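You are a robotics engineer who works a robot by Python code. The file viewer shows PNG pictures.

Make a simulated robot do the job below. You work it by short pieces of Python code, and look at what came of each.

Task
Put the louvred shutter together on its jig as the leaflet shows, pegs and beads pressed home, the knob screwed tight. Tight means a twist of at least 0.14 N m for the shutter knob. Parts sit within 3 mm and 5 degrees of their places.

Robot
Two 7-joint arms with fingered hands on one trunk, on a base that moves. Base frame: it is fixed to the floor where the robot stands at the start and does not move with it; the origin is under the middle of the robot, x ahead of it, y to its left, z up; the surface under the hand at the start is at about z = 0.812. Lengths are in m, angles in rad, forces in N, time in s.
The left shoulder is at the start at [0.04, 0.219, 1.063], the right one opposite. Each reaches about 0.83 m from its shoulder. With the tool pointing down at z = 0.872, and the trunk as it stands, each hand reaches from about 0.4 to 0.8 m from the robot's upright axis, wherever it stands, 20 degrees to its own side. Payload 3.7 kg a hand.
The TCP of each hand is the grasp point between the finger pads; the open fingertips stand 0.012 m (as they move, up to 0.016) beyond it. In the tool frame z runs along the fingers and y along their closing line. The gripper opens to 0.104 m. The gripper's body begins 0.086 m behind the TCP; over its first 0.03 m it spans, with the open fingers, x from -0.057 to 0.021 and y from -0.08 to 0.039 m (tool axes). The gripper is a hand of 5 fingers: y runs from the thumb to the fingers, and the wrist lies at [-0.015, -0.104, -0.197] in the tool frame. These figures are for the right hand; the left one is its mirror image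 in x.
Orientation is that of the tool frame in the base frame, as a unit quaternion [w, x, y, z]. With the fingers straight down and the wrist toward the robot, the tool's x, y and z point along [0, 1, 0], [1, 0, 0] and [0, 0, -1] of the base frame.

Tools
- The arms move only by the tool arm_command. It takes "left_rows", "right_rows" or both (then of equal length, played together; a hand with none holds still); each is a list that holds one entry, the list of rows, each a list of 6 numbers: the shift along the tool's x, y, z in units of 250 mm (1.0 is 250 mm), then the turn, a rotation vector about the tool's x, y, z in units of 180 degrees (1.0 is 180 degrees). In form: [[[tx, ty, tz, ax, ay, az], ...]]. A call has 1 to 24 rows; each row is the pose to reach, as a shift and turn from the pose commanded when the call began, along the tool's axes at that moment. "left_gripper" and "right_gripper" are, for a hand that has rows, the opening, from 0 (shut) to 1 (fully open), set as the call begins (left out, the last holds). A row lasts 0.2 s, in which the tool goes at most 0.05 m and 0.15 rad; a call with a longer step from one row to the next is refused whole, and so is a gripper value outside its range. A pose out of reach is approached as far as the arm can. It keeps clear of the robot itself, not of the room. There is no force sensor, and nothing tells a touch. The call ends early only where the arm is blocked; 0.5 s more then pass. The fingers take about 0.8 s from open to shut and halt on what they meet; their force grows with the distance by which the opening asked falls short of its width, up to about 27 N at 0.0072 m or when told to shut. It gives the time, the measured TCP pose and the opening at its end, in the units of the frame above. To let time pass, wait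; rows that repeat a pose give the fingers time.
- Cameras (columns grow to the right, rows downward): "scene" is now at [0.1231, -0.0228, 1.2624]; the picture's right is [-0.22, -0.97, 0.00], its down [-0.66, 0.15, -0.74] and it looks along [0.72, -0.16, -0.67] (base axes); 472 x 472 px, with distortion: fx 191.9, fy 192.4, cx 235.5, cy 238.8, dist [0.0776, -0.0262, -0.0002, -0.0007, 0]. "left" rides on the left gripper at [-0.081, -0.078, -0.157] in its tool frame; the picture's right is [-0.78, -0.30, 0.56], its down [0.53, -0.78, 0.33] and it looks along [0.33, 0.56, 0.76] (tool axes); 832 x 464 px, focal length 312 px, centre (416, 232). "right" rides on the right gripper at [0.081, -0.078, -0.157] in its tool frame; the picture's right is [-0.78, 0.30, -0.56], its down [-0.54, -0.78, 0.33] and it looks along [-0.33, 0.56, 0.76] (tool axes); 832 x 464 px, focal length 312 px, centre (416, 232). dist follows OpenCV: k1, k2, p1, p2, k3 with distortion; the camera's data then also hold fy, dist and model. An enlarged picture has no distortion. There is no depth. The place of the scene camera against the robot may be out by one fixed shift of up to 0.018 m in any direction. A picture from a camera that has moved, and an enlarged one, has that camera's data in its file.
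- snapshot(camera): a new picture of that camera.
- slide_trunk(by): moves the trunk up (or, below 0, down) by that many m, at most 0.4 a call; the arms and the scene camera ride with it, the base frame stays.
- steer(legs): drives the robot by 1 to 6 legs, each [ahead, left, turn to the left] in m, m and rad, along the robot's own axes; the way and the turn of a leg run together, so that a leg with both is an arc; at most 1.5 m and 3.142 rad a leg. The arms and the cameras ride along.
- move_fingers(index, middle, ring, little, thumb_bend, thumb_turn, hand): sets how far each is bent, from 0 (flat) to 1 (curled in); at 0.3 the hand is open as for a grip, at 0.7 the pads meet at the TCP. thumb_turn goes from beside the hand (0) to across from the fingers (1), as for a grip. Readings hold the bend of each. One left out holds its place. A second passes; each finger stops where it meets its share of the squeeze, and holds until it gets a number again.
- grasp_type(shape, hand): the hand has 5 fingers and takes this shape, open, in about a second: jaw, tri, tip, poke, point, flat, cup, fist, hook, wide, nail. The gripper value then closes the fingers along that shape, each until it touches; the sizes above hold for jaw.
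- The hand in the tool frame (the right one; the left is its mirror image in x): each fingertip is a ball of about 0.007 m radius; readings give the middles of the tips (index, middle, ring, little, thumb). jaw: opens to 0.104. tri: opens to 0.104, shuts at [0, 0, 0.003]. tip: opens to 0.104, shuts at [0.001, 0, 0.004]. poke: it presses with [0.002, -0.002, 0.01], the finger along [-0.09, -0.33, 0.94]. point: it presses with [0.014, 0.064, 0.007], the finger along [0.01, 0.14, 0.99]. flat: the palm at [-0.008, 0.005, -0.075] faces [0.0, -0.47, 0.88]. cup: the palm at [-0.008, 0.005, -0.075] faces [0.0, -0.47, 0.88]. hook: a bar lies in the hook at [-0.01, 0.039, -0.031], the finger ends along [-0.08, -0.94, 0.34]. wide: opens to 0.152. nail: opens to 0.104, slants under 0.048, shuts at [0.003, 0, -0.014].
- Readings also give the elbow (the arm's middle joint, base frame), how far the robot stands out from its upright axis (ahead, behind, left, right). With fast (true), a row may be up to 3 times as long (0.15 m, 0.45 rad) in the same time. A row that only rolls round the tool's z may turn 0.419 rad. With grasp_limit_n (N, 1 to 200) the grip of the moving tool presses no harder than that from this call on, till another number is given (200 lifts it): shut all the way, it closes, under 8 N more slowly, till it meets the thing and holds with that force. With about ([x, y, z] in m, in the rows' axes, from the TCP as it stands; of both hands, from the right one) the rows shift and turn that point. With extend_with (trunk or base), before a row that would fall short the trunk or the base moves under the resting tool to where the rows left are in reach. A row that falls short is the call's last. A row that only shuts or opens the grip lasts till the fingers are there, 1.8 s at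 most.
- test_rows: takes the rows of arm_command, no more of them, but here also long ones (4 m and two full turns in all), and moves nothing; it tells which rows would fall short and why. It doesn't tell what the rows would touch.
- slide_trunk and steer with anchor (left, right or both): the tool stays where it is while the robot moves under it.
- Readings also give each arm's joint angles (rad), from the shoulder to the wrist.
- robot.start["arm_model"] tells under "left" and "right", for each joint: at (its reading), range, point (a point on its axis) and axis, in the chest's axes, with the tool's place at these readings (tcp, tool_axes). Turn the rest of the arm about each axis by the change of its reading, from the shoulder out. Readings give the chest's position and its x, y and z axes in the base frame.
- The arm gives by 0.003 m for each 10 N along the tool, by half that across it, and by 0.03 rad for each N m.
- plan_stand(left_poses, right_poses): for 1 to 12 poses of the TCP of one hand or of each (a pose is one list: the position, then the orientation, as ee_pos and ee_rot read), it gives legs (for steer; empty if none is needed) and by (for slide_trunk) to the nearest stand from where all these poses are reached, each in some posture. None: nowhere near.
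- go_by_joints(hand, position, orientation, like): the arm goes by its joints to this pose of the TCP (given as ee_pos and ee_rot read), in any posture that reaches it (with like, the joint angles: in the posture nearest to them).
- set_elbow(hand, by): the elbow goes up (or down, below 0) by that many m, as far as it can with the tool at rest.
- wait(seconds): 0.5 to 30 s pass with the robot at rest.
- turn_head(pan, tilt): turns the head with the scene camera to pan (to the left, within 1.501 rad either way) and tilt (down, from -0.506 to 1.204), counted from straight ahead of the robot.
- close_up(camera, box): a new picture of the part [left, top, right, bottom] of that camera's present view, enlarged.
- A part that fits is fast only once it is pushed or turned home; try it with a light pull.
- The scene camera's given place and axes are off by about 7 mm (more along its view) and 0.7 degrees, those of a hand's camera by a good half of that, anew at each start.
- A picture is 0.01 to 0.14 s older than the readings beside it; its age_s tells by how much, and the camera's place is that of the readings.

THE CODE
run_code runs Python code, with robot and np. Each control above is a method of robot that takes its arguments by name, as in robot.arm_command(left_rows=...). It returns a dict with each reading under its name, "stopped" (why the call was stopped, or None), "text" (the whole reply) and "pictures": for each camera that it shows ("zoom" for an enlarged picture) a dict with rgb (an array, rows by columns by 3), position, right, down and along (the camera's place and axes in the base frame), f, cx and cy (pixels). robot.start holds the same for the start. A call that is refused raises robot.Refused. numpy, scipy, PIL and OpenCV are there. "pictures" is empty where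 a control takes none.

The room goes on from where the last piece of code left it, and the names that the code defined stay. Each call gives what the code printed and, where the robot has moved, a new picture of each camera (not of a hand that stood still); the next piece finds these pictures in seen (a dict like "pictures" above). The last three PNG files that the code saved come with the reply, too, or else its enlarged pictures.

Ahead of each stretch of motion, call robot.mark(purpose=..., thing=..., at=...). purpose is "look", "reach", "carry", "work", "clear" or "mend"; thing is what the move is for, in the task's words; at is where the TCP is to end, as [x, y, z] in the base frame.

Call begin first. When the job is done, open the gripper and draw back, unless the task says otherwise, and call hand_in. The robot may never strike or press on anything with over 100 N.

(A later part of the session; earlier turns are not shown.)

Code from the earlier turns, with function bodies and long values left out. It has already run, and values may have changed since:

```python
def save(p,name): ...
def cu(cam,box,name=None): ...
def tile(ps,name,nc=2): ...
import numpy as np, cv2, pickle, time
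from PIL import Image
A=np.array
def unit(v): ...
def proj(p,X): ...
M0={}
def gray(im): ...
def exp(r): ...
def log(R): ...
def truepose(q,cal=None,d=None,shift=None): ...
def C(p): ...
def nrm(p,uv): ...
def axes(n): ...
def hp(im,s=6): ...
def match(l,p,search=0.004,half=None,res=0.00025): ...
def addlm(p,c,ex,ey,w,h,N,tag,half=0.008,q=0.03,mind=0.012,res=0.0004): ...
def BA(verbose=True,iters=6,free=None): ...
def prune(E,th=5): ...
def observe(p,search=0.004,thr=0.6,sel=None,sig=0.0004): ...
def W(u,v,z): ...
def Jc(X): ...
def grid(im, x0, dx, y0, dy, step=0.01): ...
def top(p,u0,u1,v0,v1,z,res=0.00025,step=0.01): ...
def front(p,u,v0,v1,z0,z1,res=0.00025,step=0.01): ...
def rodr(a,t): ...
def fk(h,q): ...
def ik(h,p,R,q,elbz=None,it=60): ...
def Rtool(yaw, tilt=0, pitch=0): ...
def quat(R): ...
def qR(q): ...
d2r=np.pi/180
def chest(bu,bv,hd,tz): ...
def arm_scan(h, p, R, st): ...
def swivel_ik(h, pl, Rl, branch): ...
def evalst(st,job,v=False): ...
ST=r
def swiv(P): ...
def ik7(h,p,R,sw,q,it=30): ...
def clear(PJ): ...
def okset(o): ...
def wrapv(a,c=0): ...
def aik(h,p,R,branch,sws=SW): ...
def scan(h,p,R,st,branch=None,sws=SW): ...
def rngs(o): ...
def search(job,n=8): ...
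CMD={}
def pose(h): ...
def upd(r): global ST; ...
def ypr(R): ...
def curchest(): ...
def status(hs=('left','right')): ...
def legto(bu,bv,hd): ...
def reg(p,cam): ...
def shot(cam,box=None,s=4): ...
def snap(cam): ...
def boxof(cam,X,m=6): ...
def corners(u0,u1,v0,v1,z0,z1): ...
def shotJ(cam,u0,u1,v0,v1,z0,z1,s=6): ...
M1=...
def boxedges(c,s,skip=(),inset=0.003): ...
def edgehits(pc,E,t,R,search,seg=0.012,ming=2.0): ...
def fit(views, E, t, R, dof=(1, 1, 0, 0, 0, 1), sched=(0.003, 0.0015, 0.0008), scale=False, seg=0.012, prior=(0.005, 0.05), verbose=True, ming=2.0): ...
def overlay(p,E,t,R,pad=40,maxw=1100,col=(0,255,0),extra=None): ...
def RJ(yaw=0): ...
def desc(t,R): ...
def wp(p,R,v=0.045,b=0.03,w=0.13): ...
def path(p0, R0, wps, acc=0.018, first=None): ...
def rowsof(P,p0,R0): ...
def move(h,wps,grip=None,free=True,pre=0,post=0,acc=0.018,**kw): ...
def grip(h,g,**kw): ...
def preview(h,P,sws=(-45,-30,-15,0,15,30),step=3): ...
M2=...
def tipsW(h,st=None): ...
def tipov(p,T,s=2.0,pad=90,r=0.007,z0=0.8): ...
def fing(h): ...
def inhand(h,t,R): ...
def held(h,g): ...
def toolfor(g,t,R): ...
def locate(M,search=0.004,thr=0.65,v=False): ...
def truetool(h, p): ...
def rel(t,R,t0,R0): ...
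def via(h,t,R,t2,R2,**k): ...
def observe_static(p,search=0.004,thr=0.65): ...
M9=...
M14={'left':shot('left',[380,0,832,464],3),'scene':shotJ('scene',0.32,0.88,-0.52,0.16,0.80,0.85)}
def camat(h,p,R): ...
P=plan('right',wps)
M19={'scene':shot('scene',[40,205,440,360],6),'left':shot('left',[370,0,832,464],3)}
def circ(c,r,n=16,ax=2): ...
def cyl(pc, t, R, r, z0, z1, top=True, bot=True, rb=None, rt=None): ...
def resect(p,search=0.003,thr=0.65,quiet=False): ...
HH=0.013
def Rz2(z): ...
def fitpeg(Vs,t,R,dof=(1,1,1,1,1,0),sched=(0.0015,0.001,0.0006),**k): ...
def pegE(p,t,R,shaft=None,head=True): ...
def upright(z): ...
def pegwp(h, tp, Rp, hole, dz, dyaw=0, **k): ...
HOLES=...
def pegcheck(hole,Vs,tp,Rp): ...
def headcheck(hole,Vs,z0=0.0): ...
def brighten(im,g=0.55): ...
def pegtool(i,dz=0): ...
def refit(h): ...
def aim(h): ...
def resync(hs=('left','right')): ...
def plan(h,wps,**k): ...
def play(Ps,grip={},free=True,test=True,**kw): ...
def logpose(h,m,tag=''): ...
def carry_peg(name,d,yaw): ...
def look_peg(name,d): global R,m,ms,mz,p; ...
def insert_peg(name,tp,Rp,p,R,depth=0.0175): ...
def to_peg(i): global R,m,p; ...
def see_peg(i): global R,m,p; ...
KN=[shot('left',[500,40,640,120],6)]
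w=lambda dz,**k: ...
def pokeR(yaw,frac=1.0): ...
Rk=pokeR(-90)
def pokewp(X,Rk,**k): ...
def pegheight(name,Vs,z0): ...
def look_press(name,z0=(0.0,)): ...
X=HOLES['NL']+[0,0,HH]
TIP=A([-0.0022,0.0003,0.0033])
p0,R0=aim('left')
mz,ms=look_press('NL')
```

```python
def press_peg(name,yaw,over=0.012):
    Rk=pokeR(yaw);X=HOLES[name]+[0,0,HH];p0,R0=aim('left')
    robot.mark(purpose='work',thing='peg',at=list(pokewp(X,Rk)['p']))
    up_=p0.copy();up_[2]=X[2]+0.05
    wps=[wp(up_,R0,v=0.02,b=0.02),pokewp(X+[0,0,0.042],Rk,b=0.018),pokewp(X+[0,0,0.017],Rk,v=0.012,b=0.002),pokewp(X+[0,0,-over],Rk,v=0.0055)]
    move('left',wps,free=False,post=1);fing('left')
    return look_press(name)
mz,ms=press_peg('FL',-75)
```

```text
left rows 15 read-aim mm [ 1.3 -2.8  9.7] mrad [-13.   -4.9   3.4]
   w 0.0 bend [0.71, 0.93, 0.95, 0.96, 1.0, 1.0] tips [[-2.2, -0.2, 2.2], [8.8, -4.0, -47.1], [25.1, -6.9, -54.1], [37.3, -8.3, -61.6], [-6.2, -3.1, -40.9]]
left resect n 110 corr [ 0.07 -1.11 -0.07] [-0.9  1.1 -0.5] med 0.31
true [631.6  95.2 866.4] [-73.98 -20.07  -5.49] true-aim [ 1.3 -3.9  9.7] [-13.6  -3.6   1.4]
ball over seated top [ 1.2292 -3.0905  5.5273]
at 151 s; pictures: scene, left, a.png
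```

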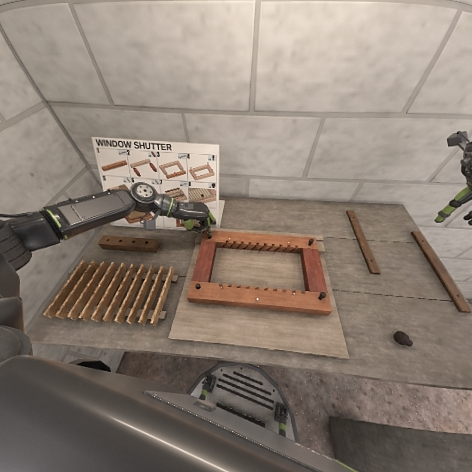

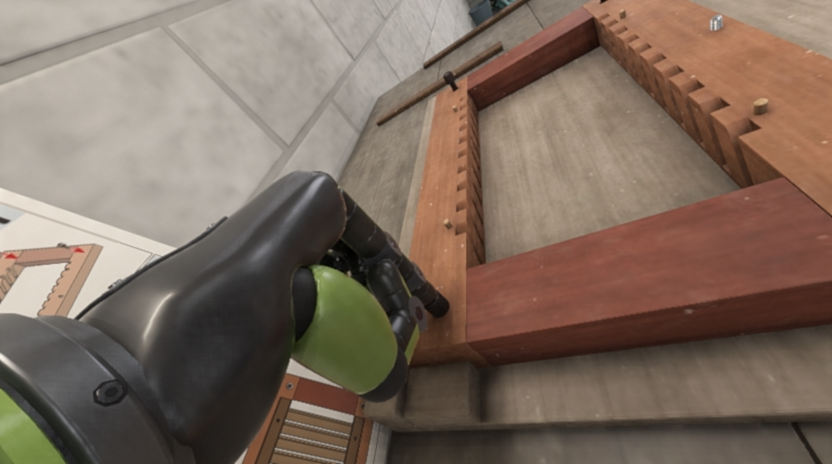

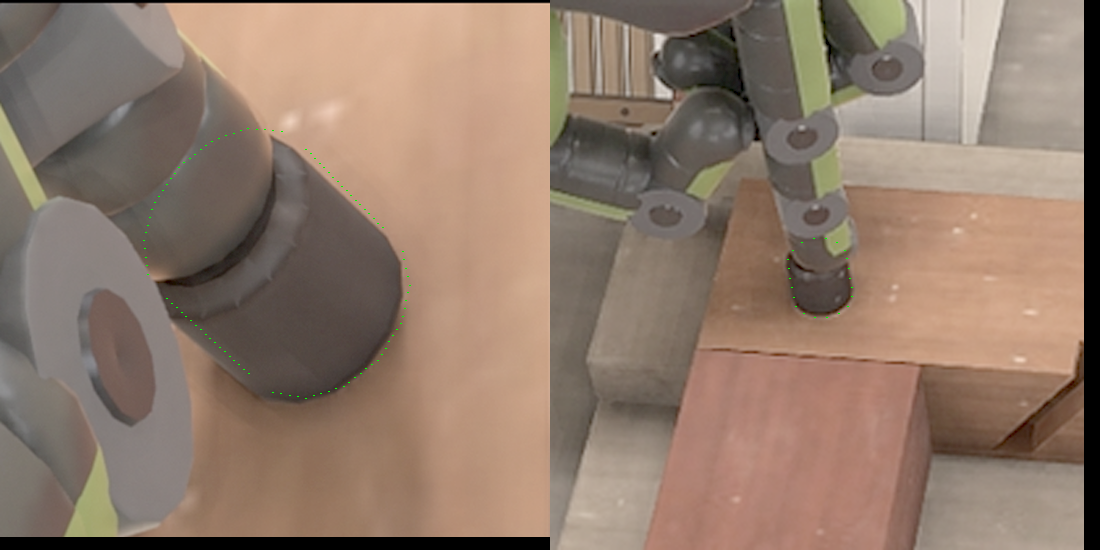

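```python
TIP=A([-0.0022,0.0015,0.0033])
mz,ms=press_peg('FR',-70)
```

```text
left rows 19 read-aim mm [-0.5 -2.7 10.7] mrad [-17.5  -0.    0.6]
   w 0.0 bend [0.71, 0.93, 0.95, 0.96, 1.0, 1.0] tips [[-2.2, -0.2, 2.2], [8.8, -4.0, -47.1], [25.1, -6.9, -54.1], [37.3, -8.3, -61.6], [-5.1, -4.4, -40.8]]
left resect n 9 corr [-1.3  -1.   -1.47] [ 1.1  0.4 -1.3] med 0.49
true [ 629.3 -243.3  865.6] [-68.96 -20.35  -5.8 ] true-aim [-1.8 -3.7  9.2] [-19.6  -1.7  -0.1]
ball over seated top [-2.4333 -1.8255  4.7402]
at 155 s; pictures: scene, left, a.png
```

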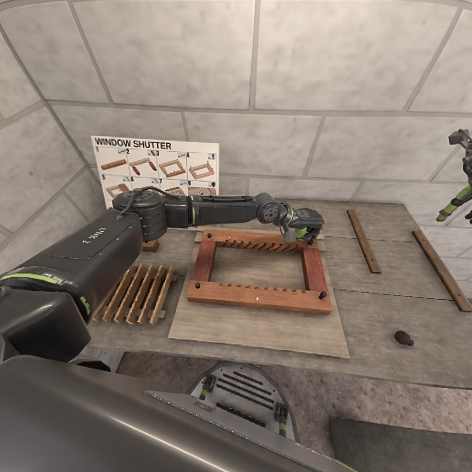

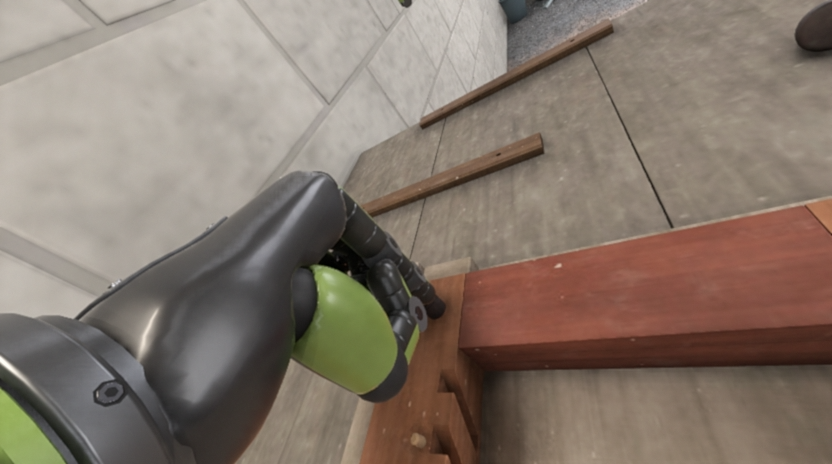

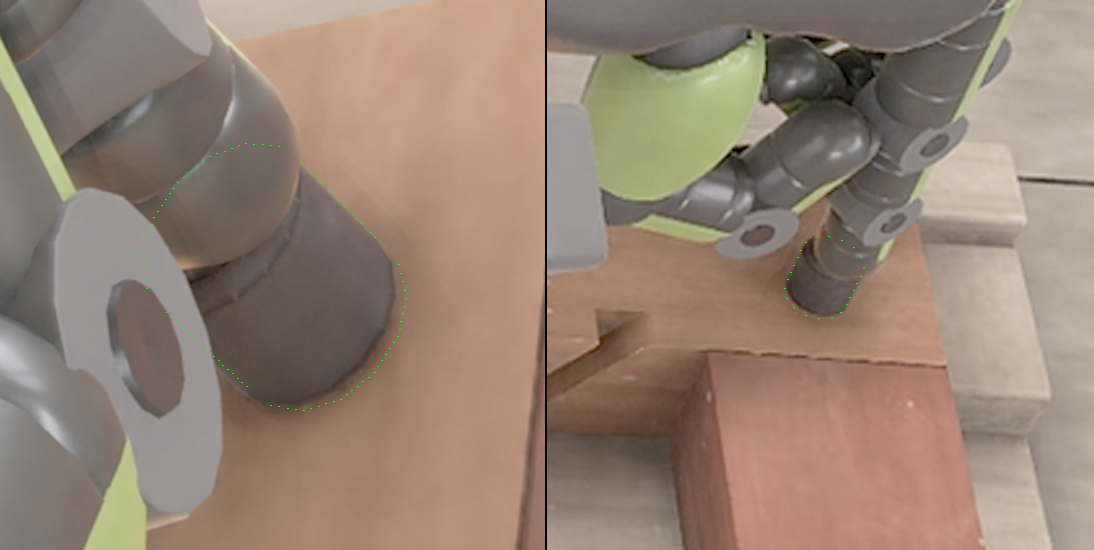

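```python
mz,ms=press_peg('NR',-70)
KN.append(shot('left',[480,60,680,190],5))
```

```text
left rows 15 read-aim mm [-1.4 -2.5  8.1] mrad [-16.4  -4.2  -0.7]
   w 0.0 bend [0.71, 0.93, 0.95, 0.96, 1.0, 1.0] tips [[-1.8, 2.9, 2.6], [8.8, -4.0, -47.1], [25.1, -6.9, -54.1], [37.3, -8.3, -61.6], [-5.1, -4.4, -40.8]]
left resect n 45 corr [-0.84  0.02 -0.44] [-1.2  1.6 -1.7] med 0.38
true [ 444.9 -242.6  864.1] [-68.99 -20.22  -5.66] true-aim [-2.3 -2.5  7.7] [-16.8  -3.1   0.3]
ball over seated top [-1.4374 -3.3424  3.8168]
at 158 s; pictures: scene, left, a.png
```

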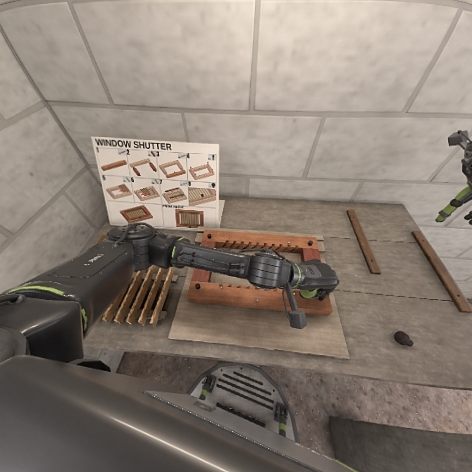

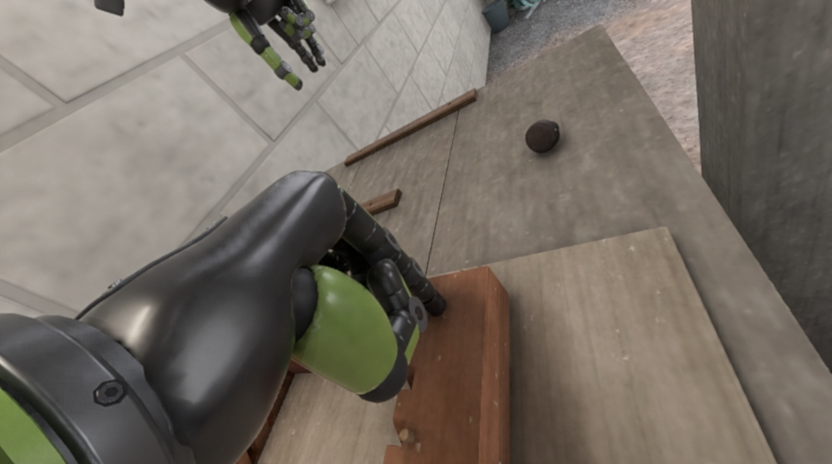

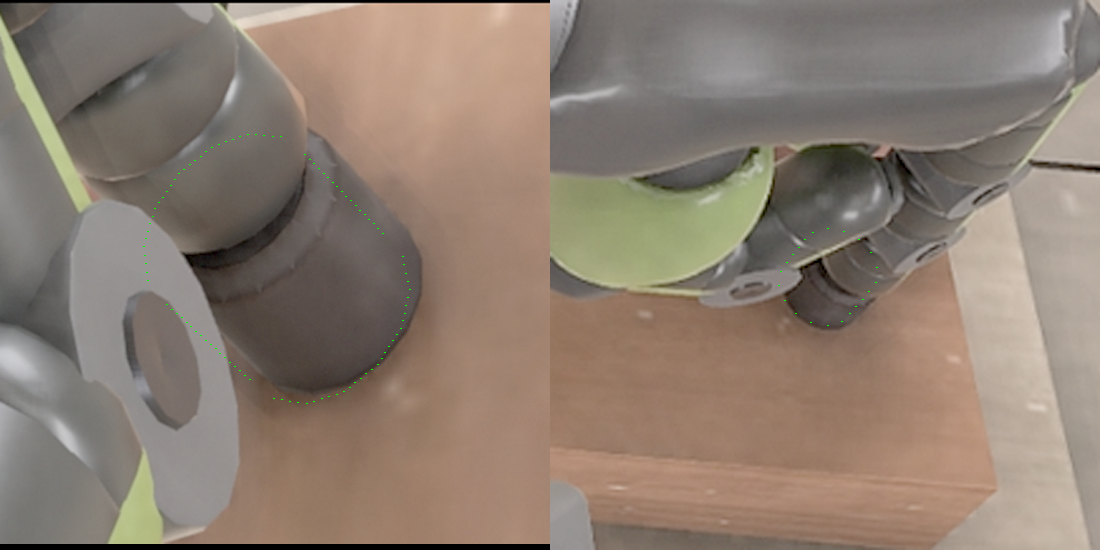

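```python
tile([top(M19['left'],0.33,0.52,0.18,0.31,0.837,0.00015),top(M0['left'],0.33,0.52,0.18,0.31,0.837,0.00015)],'a.png',2)
tile([front(p,0.342,0.18,0.27,0.795,0.845,0.00007,0.005) for p in(M0['scene'],M1['scene'])],'b.png',1)
tile([front(p,0.6116,-0.01,0.07,0.808,0.852,0.00007,0.005) for p in(M0['left'],M19['scene'])],'c.png',1)
```

```text
at 158 s; pictures: a.png, b.png, c.png
```

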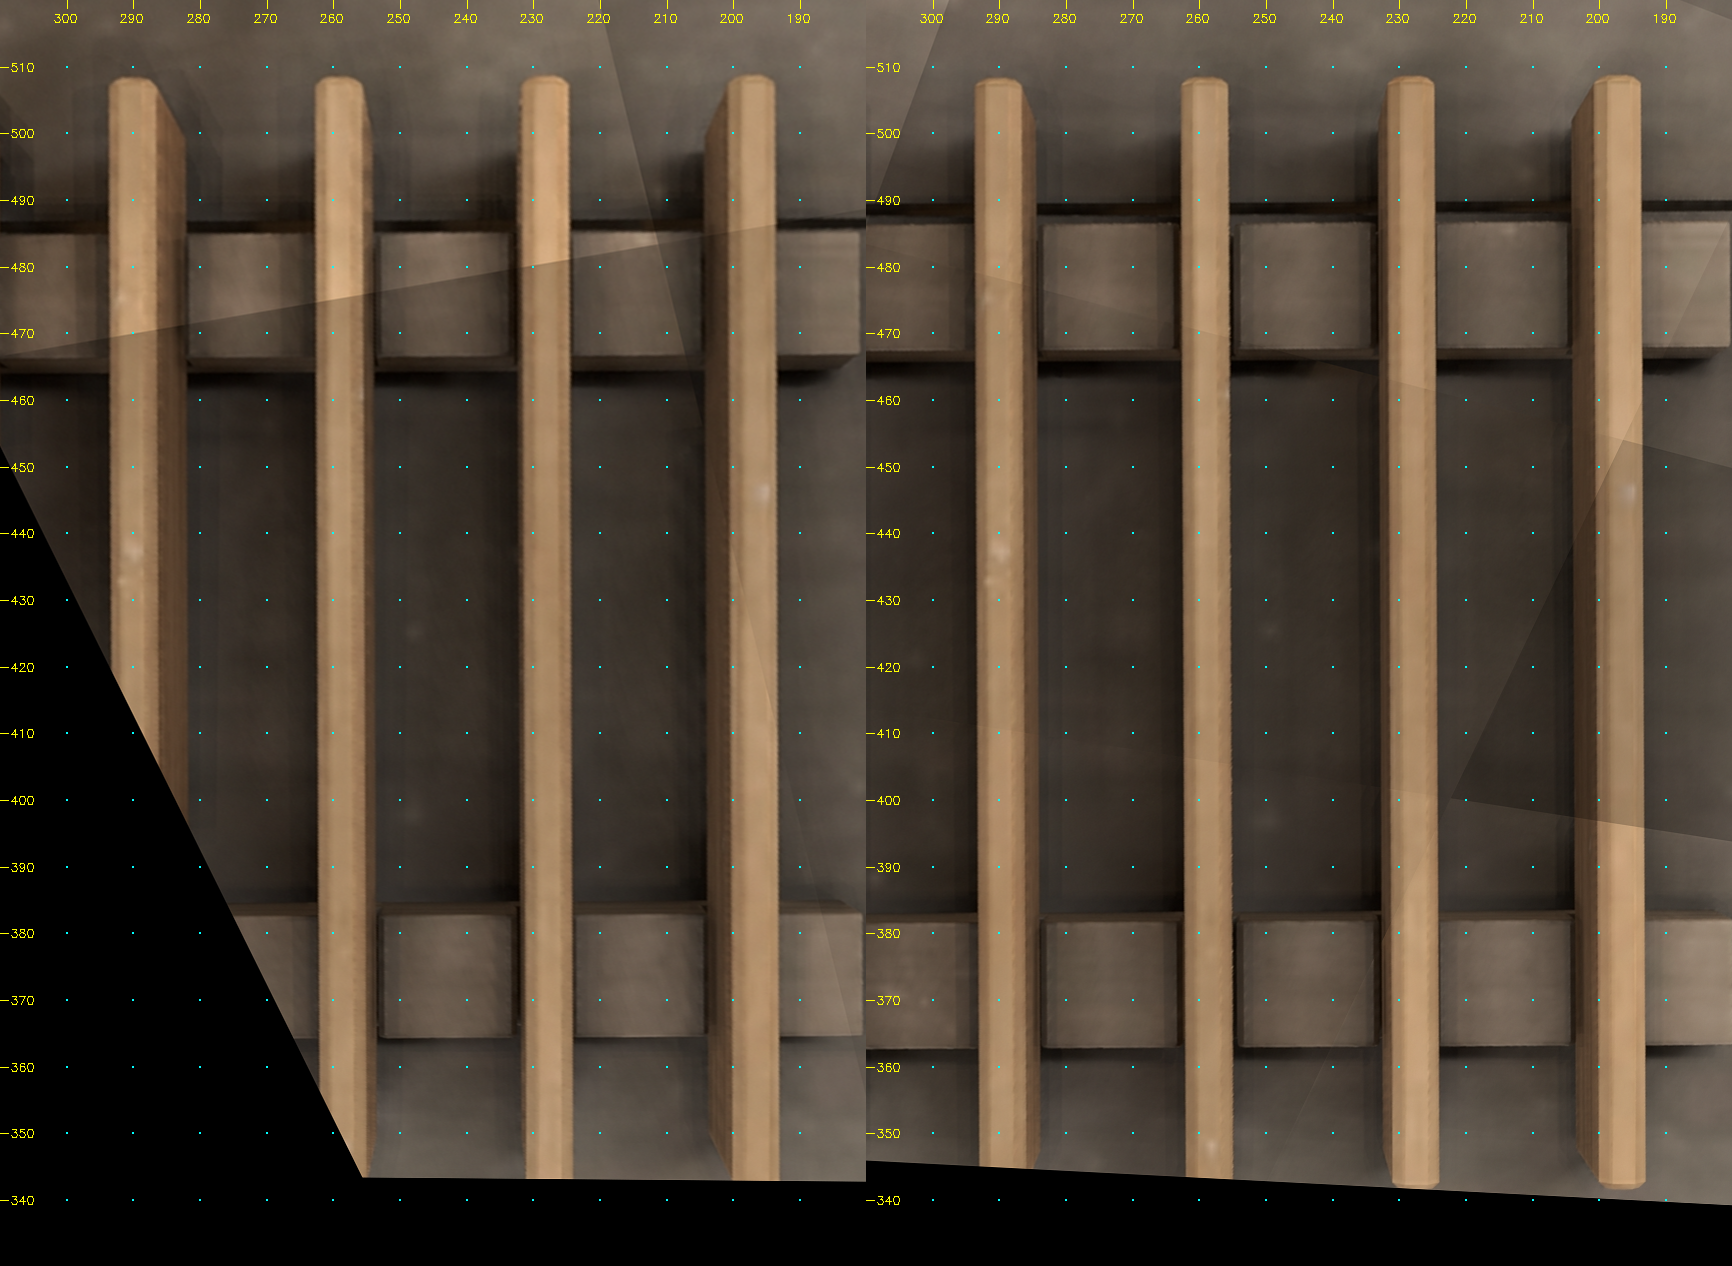

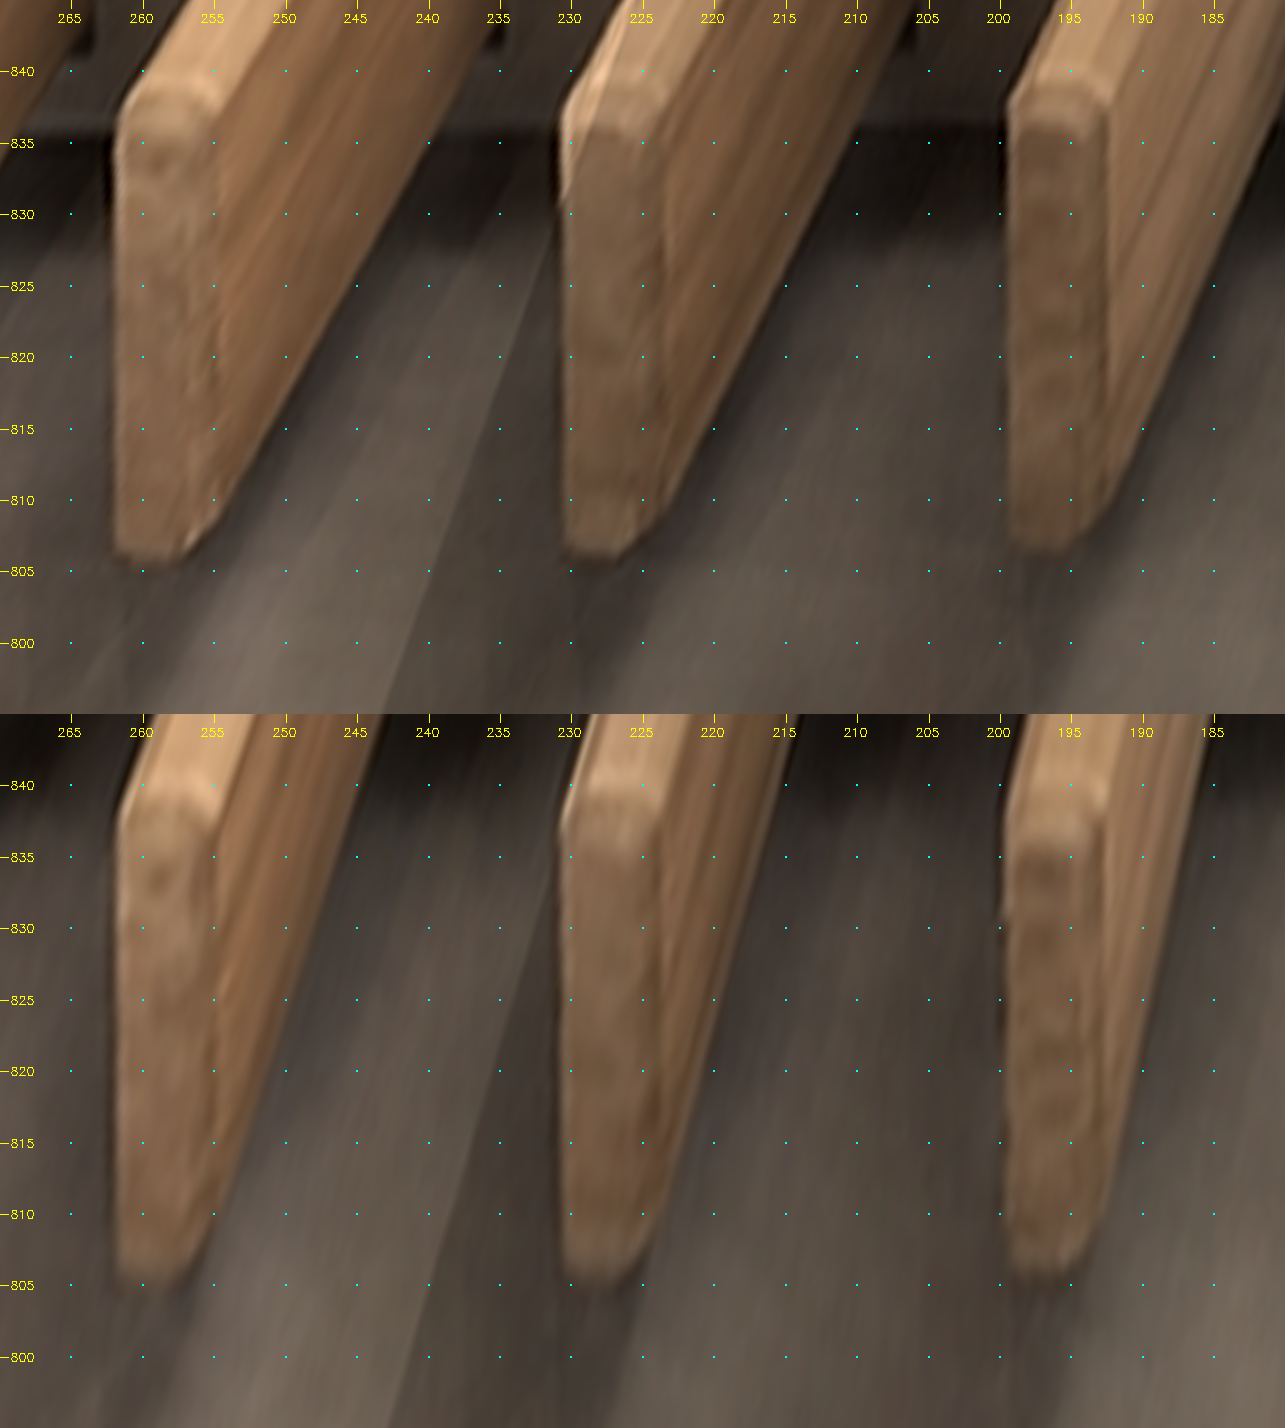

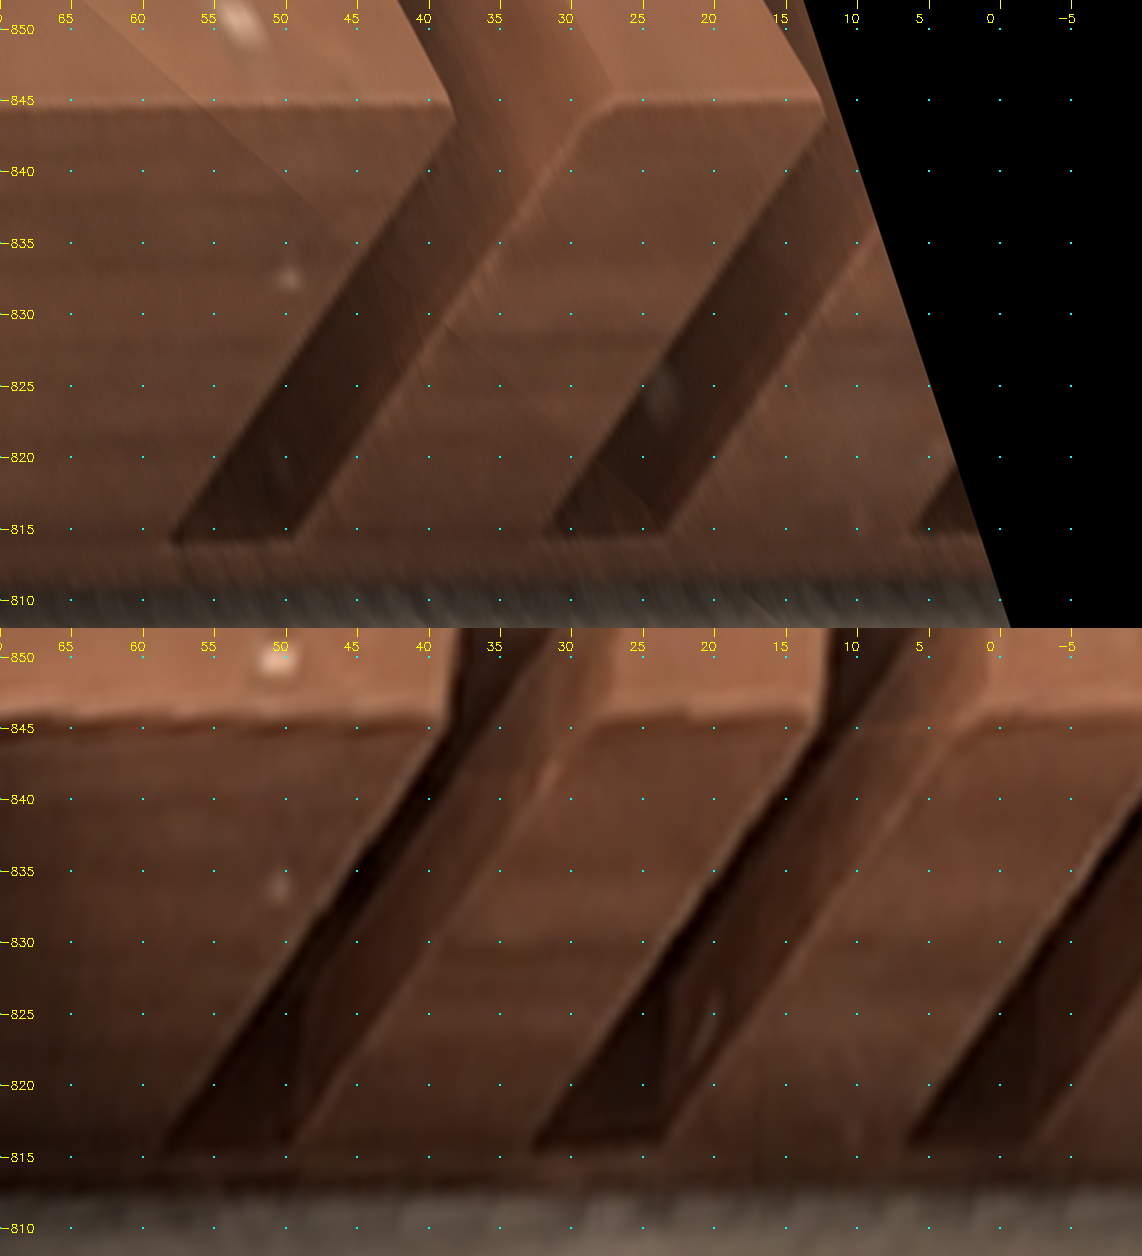

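```python
import inspect
import types
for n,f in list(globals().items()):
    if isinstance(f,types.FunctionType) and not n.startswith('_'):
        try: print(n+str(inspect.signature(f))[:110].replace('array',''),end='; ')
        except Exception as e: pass
print();status()
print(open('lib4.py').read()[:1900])
```

```text
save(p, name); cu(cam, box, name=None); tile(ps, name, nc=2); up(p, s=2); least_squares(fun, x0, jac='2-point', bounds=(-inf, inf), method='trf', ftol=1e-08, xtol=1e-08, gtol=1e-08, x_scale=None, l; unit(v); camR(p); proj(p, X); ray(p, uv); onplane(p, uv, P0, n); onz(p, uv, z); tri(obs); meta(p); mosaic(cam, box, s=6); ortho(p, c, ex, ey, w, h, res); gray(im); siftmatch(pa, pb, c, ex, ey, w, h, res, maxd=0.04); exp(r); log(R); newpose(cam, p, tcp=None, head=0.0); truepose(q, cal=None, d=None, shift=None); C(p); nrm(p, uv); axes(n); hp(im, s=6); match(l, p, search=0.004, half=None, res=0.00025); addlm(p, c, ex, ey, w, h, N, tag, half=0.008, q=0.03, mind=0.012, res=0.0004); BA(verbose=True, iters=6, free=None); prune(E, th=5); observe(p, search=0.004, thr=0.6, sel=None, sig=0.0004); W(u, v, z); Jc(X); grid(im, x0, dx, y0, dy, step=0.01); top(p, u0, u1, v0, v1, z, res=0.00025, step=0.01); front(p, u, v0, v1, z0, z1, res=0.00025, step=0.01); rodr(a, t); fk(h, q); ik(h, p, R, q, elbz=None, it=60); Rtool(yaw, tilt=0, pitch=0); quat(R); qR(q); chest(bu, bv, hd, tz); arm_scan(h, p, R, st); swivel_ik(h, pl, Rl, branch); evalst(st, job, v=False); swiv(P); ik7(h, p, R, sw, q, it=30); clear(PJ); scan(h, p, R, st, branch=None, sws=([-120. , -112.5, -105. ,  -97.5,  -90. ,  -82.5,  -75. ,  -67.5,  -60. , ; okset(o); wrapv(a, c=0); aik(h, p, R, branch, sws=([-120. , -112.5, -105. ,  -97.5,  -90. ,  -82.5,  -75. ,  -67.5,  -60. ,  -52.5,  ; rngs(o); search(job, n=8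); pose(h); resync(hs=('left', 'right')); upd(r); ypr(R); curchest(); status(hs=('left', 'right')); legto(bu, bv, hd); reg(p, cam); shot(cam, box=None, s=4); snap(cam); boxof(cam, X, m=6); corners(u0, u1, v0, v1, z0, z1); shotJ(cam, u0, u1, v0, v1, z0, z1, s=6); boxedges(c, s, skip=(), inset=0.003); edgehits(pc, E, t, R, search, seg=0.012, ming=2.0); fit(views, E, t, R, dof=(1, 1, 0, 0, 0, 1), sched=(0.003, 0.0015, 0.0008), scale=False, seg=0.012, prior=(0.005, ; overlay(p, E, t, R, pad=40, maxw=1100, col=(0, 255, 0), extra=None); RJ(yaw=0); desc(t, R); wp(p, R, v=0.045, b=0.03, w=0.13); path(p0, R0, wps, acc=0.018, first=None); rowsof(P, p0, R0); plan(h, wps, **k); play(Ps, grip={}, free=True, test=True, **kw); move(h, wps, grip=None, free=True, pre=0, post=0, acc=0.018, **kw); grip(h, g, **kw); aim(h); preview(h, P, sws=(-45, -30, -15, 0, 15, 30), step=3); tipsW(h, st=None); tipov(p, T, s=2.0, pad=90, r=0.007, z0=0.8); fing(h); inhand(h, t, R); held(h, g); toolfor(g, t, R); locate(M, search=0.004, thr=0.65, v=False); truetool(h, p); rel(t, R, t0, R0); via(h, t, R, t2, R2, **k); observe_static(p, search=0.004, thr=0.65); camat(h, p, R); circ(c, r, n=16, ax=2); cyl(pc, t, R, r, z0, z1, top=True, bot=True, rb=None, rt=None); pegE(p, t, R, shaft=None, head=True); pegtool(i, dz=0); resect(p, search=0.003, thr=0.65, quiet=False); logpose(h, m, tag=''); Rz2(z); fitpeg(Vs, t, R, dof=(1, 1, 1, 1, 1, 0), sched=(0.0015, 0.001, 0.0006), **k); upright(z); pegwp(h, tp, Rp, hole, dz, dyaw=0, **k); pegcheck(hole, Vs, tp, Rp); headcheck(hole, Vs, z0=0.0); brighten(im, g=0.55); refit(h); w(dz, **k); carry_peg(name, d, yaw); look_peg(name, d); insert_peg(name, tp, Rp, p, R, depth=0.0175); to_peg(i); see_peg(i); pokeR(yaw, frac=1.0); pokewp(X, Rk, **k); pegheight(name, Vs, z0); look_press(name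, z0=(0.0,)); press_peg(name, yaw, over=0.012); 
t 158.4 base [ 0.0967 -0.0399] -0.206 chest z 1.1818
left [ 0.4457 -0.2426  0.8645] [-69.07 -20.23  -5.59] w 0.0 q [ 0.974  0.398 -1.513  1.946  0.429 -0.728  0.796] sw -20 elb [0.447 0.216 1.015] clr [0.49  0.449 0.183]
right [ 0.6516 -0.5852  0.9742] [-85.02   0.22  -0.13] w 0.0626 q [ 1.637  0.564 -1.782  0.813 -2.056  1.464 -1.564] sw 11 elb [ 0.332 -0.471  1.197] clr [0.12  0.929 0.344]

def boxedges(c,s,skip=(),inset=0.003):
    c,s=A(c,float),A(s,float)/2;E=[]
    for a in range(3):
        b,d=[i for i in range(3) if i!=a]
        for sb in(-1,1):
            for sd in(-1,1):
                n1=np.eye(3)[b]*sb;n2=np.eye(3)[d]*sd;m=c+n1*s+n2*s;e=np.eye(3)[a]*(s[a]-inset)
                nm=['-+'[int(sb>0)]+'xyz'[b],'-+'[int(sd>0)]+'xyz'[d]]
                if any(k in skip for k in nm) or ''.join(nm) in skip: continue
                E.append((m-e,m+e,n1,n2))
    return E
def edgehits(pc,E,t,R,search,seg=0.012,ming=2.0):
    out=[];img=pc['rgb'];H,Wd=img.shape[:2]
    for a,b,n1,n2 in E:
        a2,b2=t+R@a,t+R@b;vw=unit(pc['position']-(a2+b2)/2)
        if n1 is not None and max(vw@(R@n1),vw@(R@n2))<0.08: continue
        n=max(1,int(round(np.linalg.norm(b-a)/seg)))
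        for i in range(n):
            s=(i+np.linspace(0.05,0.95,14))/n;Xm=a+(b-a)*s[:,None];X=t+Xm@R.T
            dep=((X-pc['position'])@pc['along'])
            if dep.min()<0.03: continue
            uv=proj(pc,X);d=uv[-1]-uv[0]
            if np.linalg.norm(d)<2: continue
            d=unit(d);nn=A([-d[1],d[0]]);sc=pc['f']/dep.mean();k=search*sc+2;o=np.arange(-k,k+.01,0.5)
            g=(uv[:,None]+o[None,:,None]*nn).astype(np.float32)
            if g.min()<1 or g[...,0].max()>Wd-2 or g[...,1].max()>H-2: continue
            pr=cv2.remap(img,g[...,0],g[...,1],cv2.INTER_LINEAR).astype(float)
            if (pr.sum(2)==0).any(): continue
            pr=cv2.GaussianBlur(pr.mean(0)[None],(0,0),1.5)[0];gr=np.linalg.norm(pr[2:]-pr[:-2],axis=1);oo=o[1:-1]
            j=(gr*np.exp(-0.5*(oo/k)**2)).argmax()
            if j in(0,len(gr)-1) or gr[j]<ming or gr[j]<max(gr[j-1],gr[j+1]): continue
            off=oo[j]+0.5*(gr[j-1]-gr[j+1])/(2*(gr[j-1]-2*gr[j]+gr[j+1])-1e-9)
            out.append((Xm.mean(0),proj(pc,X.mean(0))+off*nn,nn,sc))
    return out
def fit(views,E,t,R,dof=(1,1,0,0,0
at 158 s; pictures: none, as the robot has not moved
```

```python
s0=shot('scene',[0,0,472,472],2.2)
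Image.fromarray(s0['rgb']).save('a.png')
l0=shot('left',[0,0,832,464],1.3);Image.fromarray(l0['rgb']).save('b.png')
print(Rtool(d2r(-90)) if callable(d2r) else Rtool(-90*d2r))
print([ (n,np.round(Jc(Rtool(-np.pi/2,35*np.pi/180)[:,i]),3)) for i,n in enumerate('xyz')])
print(fing('left'))
print(type(d2r))
```

```text
[[ 0.9829 -0.1839  0.    ]
 [-0.1839 -0.9829  0.    ]
 [ 0.      0.     -1.    ]]
[('x', array([1., 0., 0.])), ('y', array([ 0.   , -0.819, -0.574])), ('z', array([-0.   ,  0.574, -0.819]))]
   w 0.0 bend [0.71, 0.93, 0.95, 0.96, 1.0, 1.0] tips [[-1.8, 2.9, 2.6], [8.8, -4.0, -47.1], [25.1, -6.9, -54.1], [37.3, -8.3, -61.6], [-5.1, -4.4, -40.8]]
None
<class 'float'>
at 158 s; pictures: a.png, b.png
```

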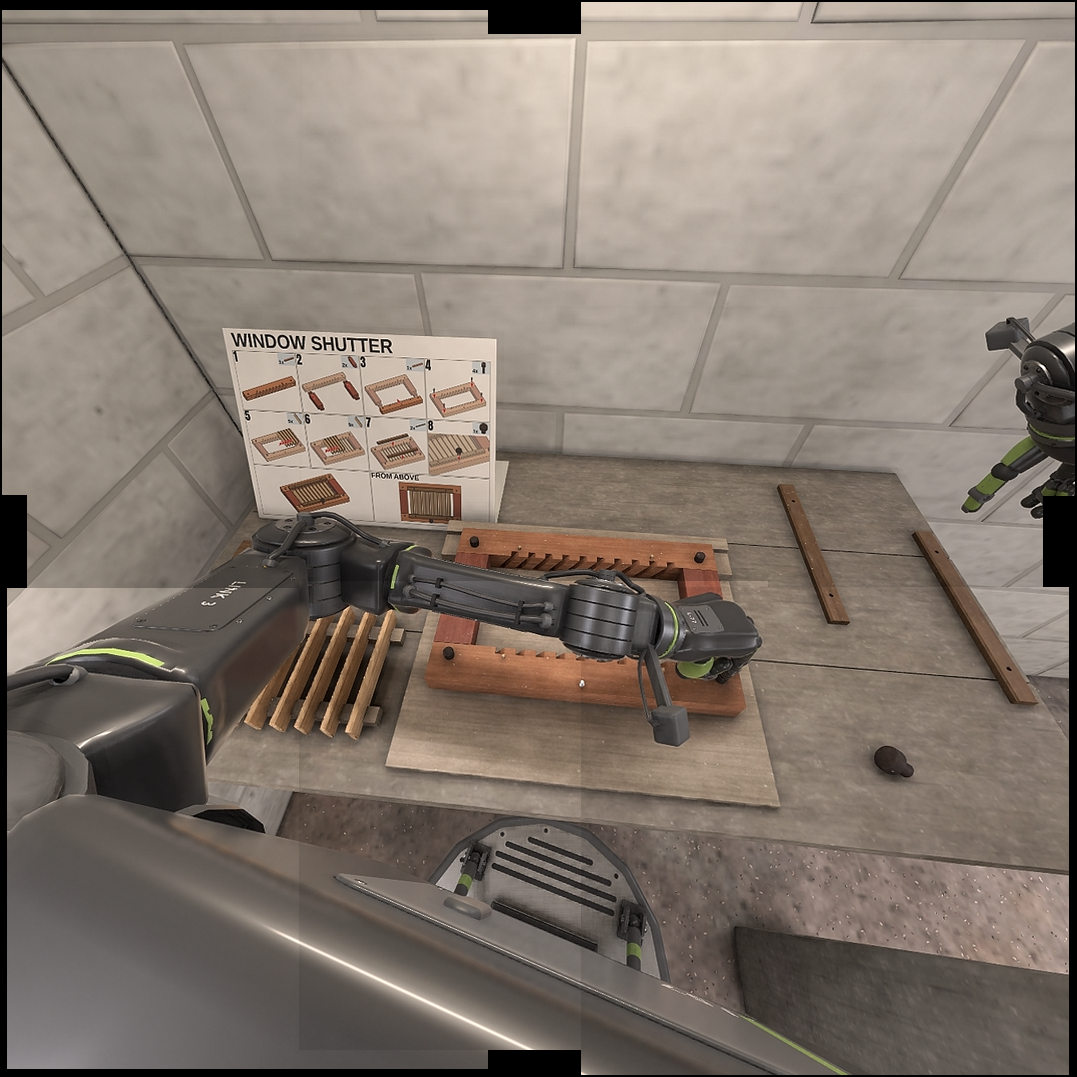

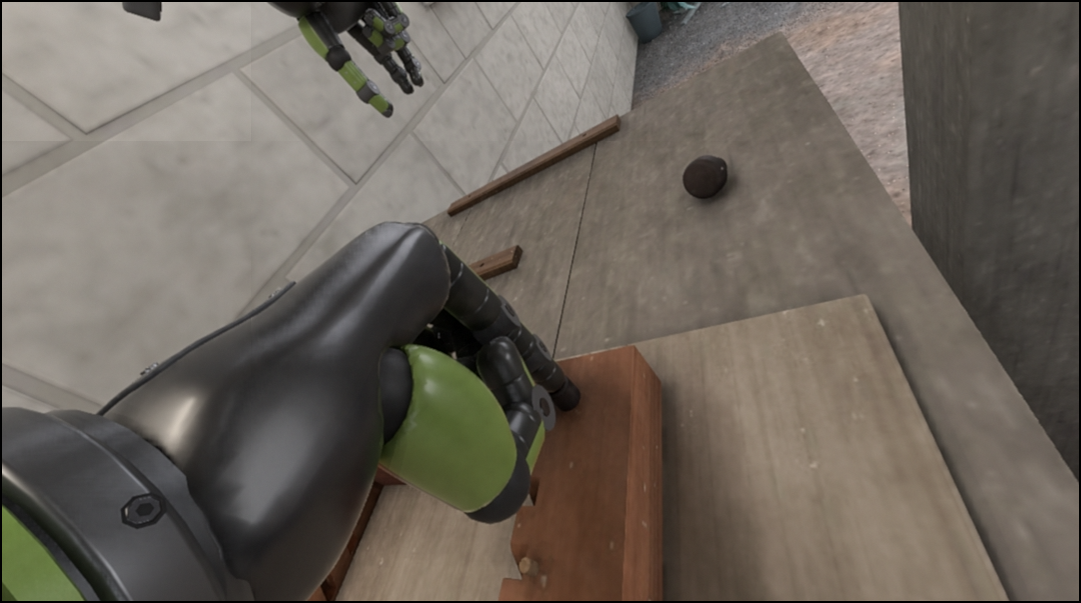

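```python
z=cu('scene',[100,175,175,240]);z2=cu('scene',[150,175,225,240])
Image.fromarray(z['rgb']).save('a.png');Image.fromarray(z2['rgb']).save('b.png');print(z['rgb'].shape)
```

```text
(472, 472, 3)
at 158 s; pictures: a.png, b.png
```

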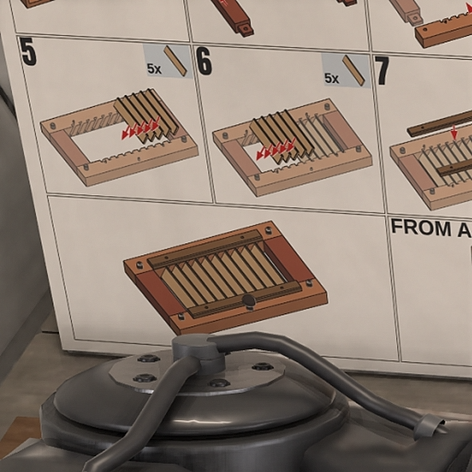

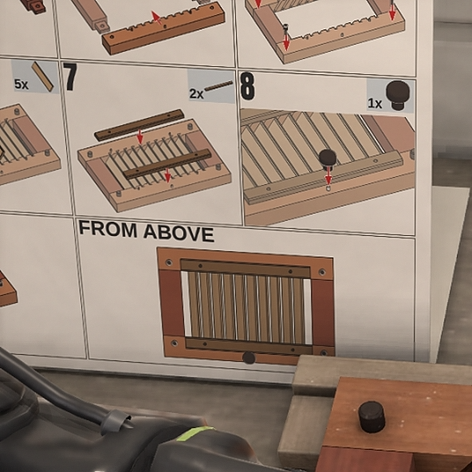

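```python
ms=shotJ('scene',0.30,0.70,-0.28,0.36,0.80,0.86,6);resect(ms)
print(ms['rgb'].shape)
SL,ST,SWD=0.167,0.0068,0.032
SLAT=boxedges((0,0,0),(SL,ST,SWD))
def rackpose(i): return W(0.425,0.197+0.031*i,0.822),RJ(0.25*d2r)
t,R=rackpose(0)
im=overlay(ms,SLAT,t,R,pad=120,extra=[(SLAT,*rackpose(1),(255,0,0))])
Image.fromarray(im).save('a.png');print(im.shape)
for n,M in dict(M0=M0,M1=M1,M2=M2,M9=M9,M14=M14,M19=M19).items():
    for c,p in M.items():
        pc=C(p);uv=proj(pc,t);print(n,c,p['rgb'].shape,np.round(Jc(pc['position']),3),np.round(uv),round(float((t-pc['position'])@pc['along']),2))
```

```text
scene resect n 69 corr [ 0.08 -0.15  0.27] [ 0.3  0.3 -0.2] med 0.24
(950, 1726, 3)
(1100, 702, 3)
M0 scene (1328, 2809, 3) [0.128 0.001 1.26 ] [919. 955.] 0.51
M0 right (2760, 3571, 3) [ 0.484 -0.05   1.223] [-1199.  1383.] 0.21
M0 left (2760, 3167, 3) [0.422 0.253 1.249] [2424. 2100.] 0.3
M1 scene (1474, 2530, 3) [0.153 0.073 1.367] [893. 954.] 0.56
M1 right (1856, 2080, 3) [ 0.473 -0.11   1.343] [-1128.  1336.] 0.25
M1 left (1856, 1808, 3) [0.517 0.196 1.369] [1317. 1770.] 0.36
M2 scene (1164, 1744, 3) [0.153 0.072 1.364] [124. 880.] 0.56
M2 right (1388, 1556, 3) [ 0.592 -0.458  1.044] [ 2664. -2906.] -0.17
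M2 left (1089, 1053, 3) [0.516 0.194 1.369] [ 682. 1025.] 0.36
M9 scene (1528, 2415, 3) [ 0.217 -0.072  1.368] [ 626. 1106.] 0.49
M9 right (1209, 1676, 3) [ 0.676 -0.328  1.106] [ 10034. -31086.] -0.02
M9 left (1388, 1173, 3) [0.585 0.032 1.369] [ 615. 1744.] 0.35
M14 left (1388, 1352, 3) [0.421 0.239 1.114] [795. 935.] 0.23
M14 scene (1300, 1669, 3) [ 0.215 -0.071  1.367] [ -2. 990.] 0.49
M19 scene (948, 2392, 3) [ 0.216 -0.035  1.363] [729. 545.] 0.57
M19 left (1388, 1382, 3) [0.421 0.239 1.114] [824. 936.] 0.23
at 158 s; pictures: a.png
```

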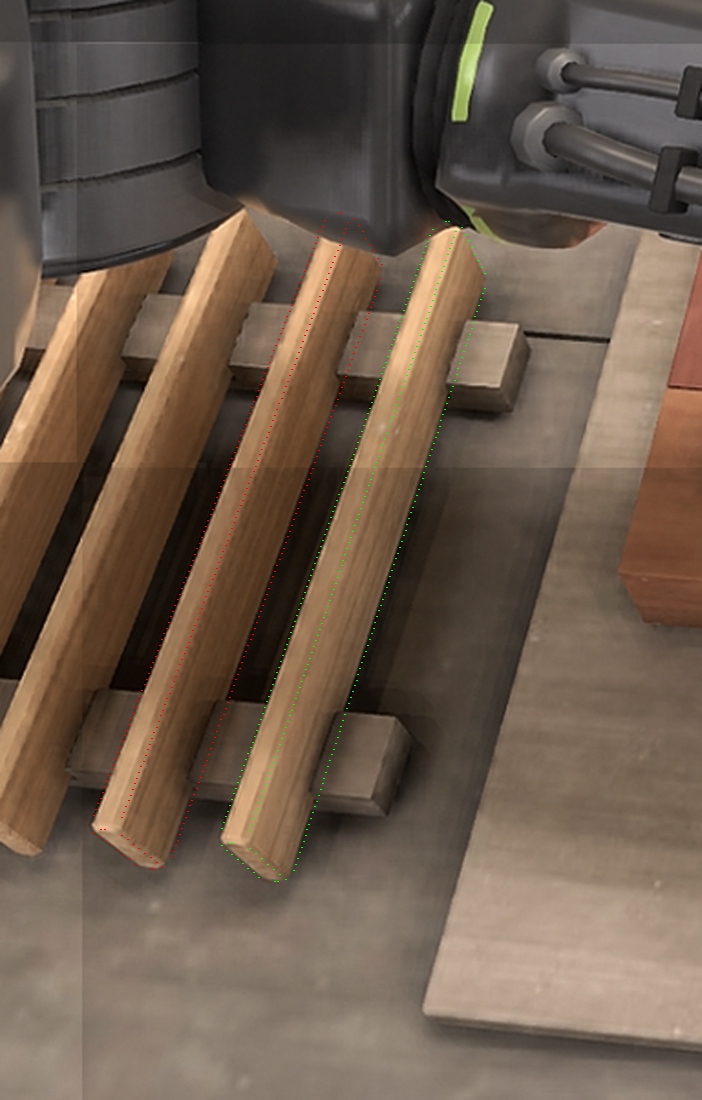

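```python
h='left'
p0,R0=aim(h);print(Jc(p0),ypr(R0))
Rg=Rtool(-89.75*d2r)
wps=[wp(p0+[0,0,0.05],R0,b=0.025),wp(W(0.425,0.12,0.915),Rg,b=0.05),wp(W(0.425,0.197,0.885),Rg)]
P=plan(h,wps);print(len(P));preview(h,P,step=2)
print(robot.test_rows(left_rows=[rowsof(P,*CMD[h])])['text'])
```

```text
[ 0.4472 -0.2402  0.8564] [-69.0712 -19.2628  -5.4691]
13
Traceback (most recent call last):
  File "code99", line 5, in <module>
    P=plan(h,wps);print(len(P));preview(h,P,step=2)
                                ~~~~~~~^^^^^^^^^^^^
  File "code22", line 14, in curchest
    def curchest(): return A(ST['chest position']),A(ST['chest axes']).T
                             ~~^^^^^^^^^^^^^^^^^^
TypeError: 'float' object is not subscriptable
at 158 s; pictures: none, as the robot has not moved
```

```python
r=robot.snapshot(camera='scene');print([k for k in r.keys()])
import dis
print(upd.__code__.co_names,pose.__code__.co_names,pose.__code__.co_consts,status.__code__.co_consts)
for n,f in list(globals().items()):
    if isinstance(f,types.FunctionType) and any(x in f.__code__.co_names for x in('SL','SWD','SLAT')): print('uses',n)
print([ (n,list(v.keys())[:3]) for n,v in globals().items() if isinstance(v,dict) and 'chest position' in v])
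```

```text
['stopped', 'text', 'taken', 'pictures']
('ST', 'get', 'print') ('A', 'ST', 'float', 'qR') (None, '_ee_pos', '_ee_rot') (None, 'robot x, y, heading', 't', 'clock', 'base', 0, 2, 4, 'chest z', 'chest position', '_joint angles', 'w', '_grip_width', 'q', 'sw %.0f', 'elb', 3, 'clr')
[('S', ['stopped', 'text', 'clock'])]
at 158 s; pictures: none, as the robot has not moved
```

```python
STH=0.0068
import dis;dis.dis(upd)
ST={}
for p,R in P[::2]:
    o=scan(h,p,R,(0.0967,-0.040,-0.206,0.118),sws=A([-45,-30,-15,0,15,30]));print(np.round(Jc(p),3),np.round(ypr(R)),np.round(o['mg'],2),np.round(o['dw'].min(),2))
print(robot.test_rows(left_rows=[rowsof(P,*CMD[h])])['text'])
```

```text
6           RESUME                   0

  8           LOAD_CONST               1 ('left_ee_pos')
              LOAD_FAST                0 (r)
              CONTAINS_OP              0
              POP_JUMP_IF_FALSE        2 (to L1)
              LOAD_FAST                0 (r)
              STORE_GLOBAL             0 (ST)

  9   L1:     LOAD_FAST                0 (r)
              LOAD_ATTR                3 (get + NULL|self)
              LOAD_CONST               2 ('stopped')
              CALL                     1
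              TO_BOOL
              POP_JUMP_IF_FALSE       15 (to L2)
              LOAD_GLOBAL              5 (print + NULL)
              LOAD_CONST               3 ('STOPPED:')
              LOAD_FAST                0 (r)
              LOAD_CONST               2 ('stopped')
              BINARY_SUBSCR
              CALL                     2
              POP_TOP

 10   L2:     LOAD_FAST                0 (r)
              RETURN_VALUE
[ 0.446 -0.24   0.87 ] [-69. -19.  -6.] [0.58 0.58 0.58 0.58 0.51 0.31] 0.45
[ 0.443 -0.194  0.908] [-72. -17.  -4.] [0.41 0.41 0.41 0.41 0.41 0.33] 0.41
[ 0.438 -0.106  0.91 ] [-77. -12.  -3.] [0.26 0.26 0.26 0.26 0.26 0.25] 0.33
[ 0.432 -0.017  0.912] [-82.  -8.  -1.] [0.17 0.17 0.17 0.17 0.17 0.1 ] 0.27
[0.427 0.072 0.914] [-87.  -3.  -0.] [0.15 0.15 0.15 0.15 0.15 0.15] 0.22
[0.423 0.158 0.9  ] [-90.  -0.  -0.] [0.23 0.23 0.23 0.23 0.23 0.23] 0.19
[0.423 0.197 0.885] [-90.  -0.  -0.] [0.23 0.3  0.3  0.3  0.3  0.3 ] 0.19
every row is in reach
left fingertips at the last pose, as now bent (base frame): [[0.451, 0.114, 0.882], [0.463, 0.118, 0.932], [0.479, 0.118, 0.94], [0.492, 0.118, 0.946], [0.448, 0.121, 0.926]]
at 158 s; pictures: scene
```

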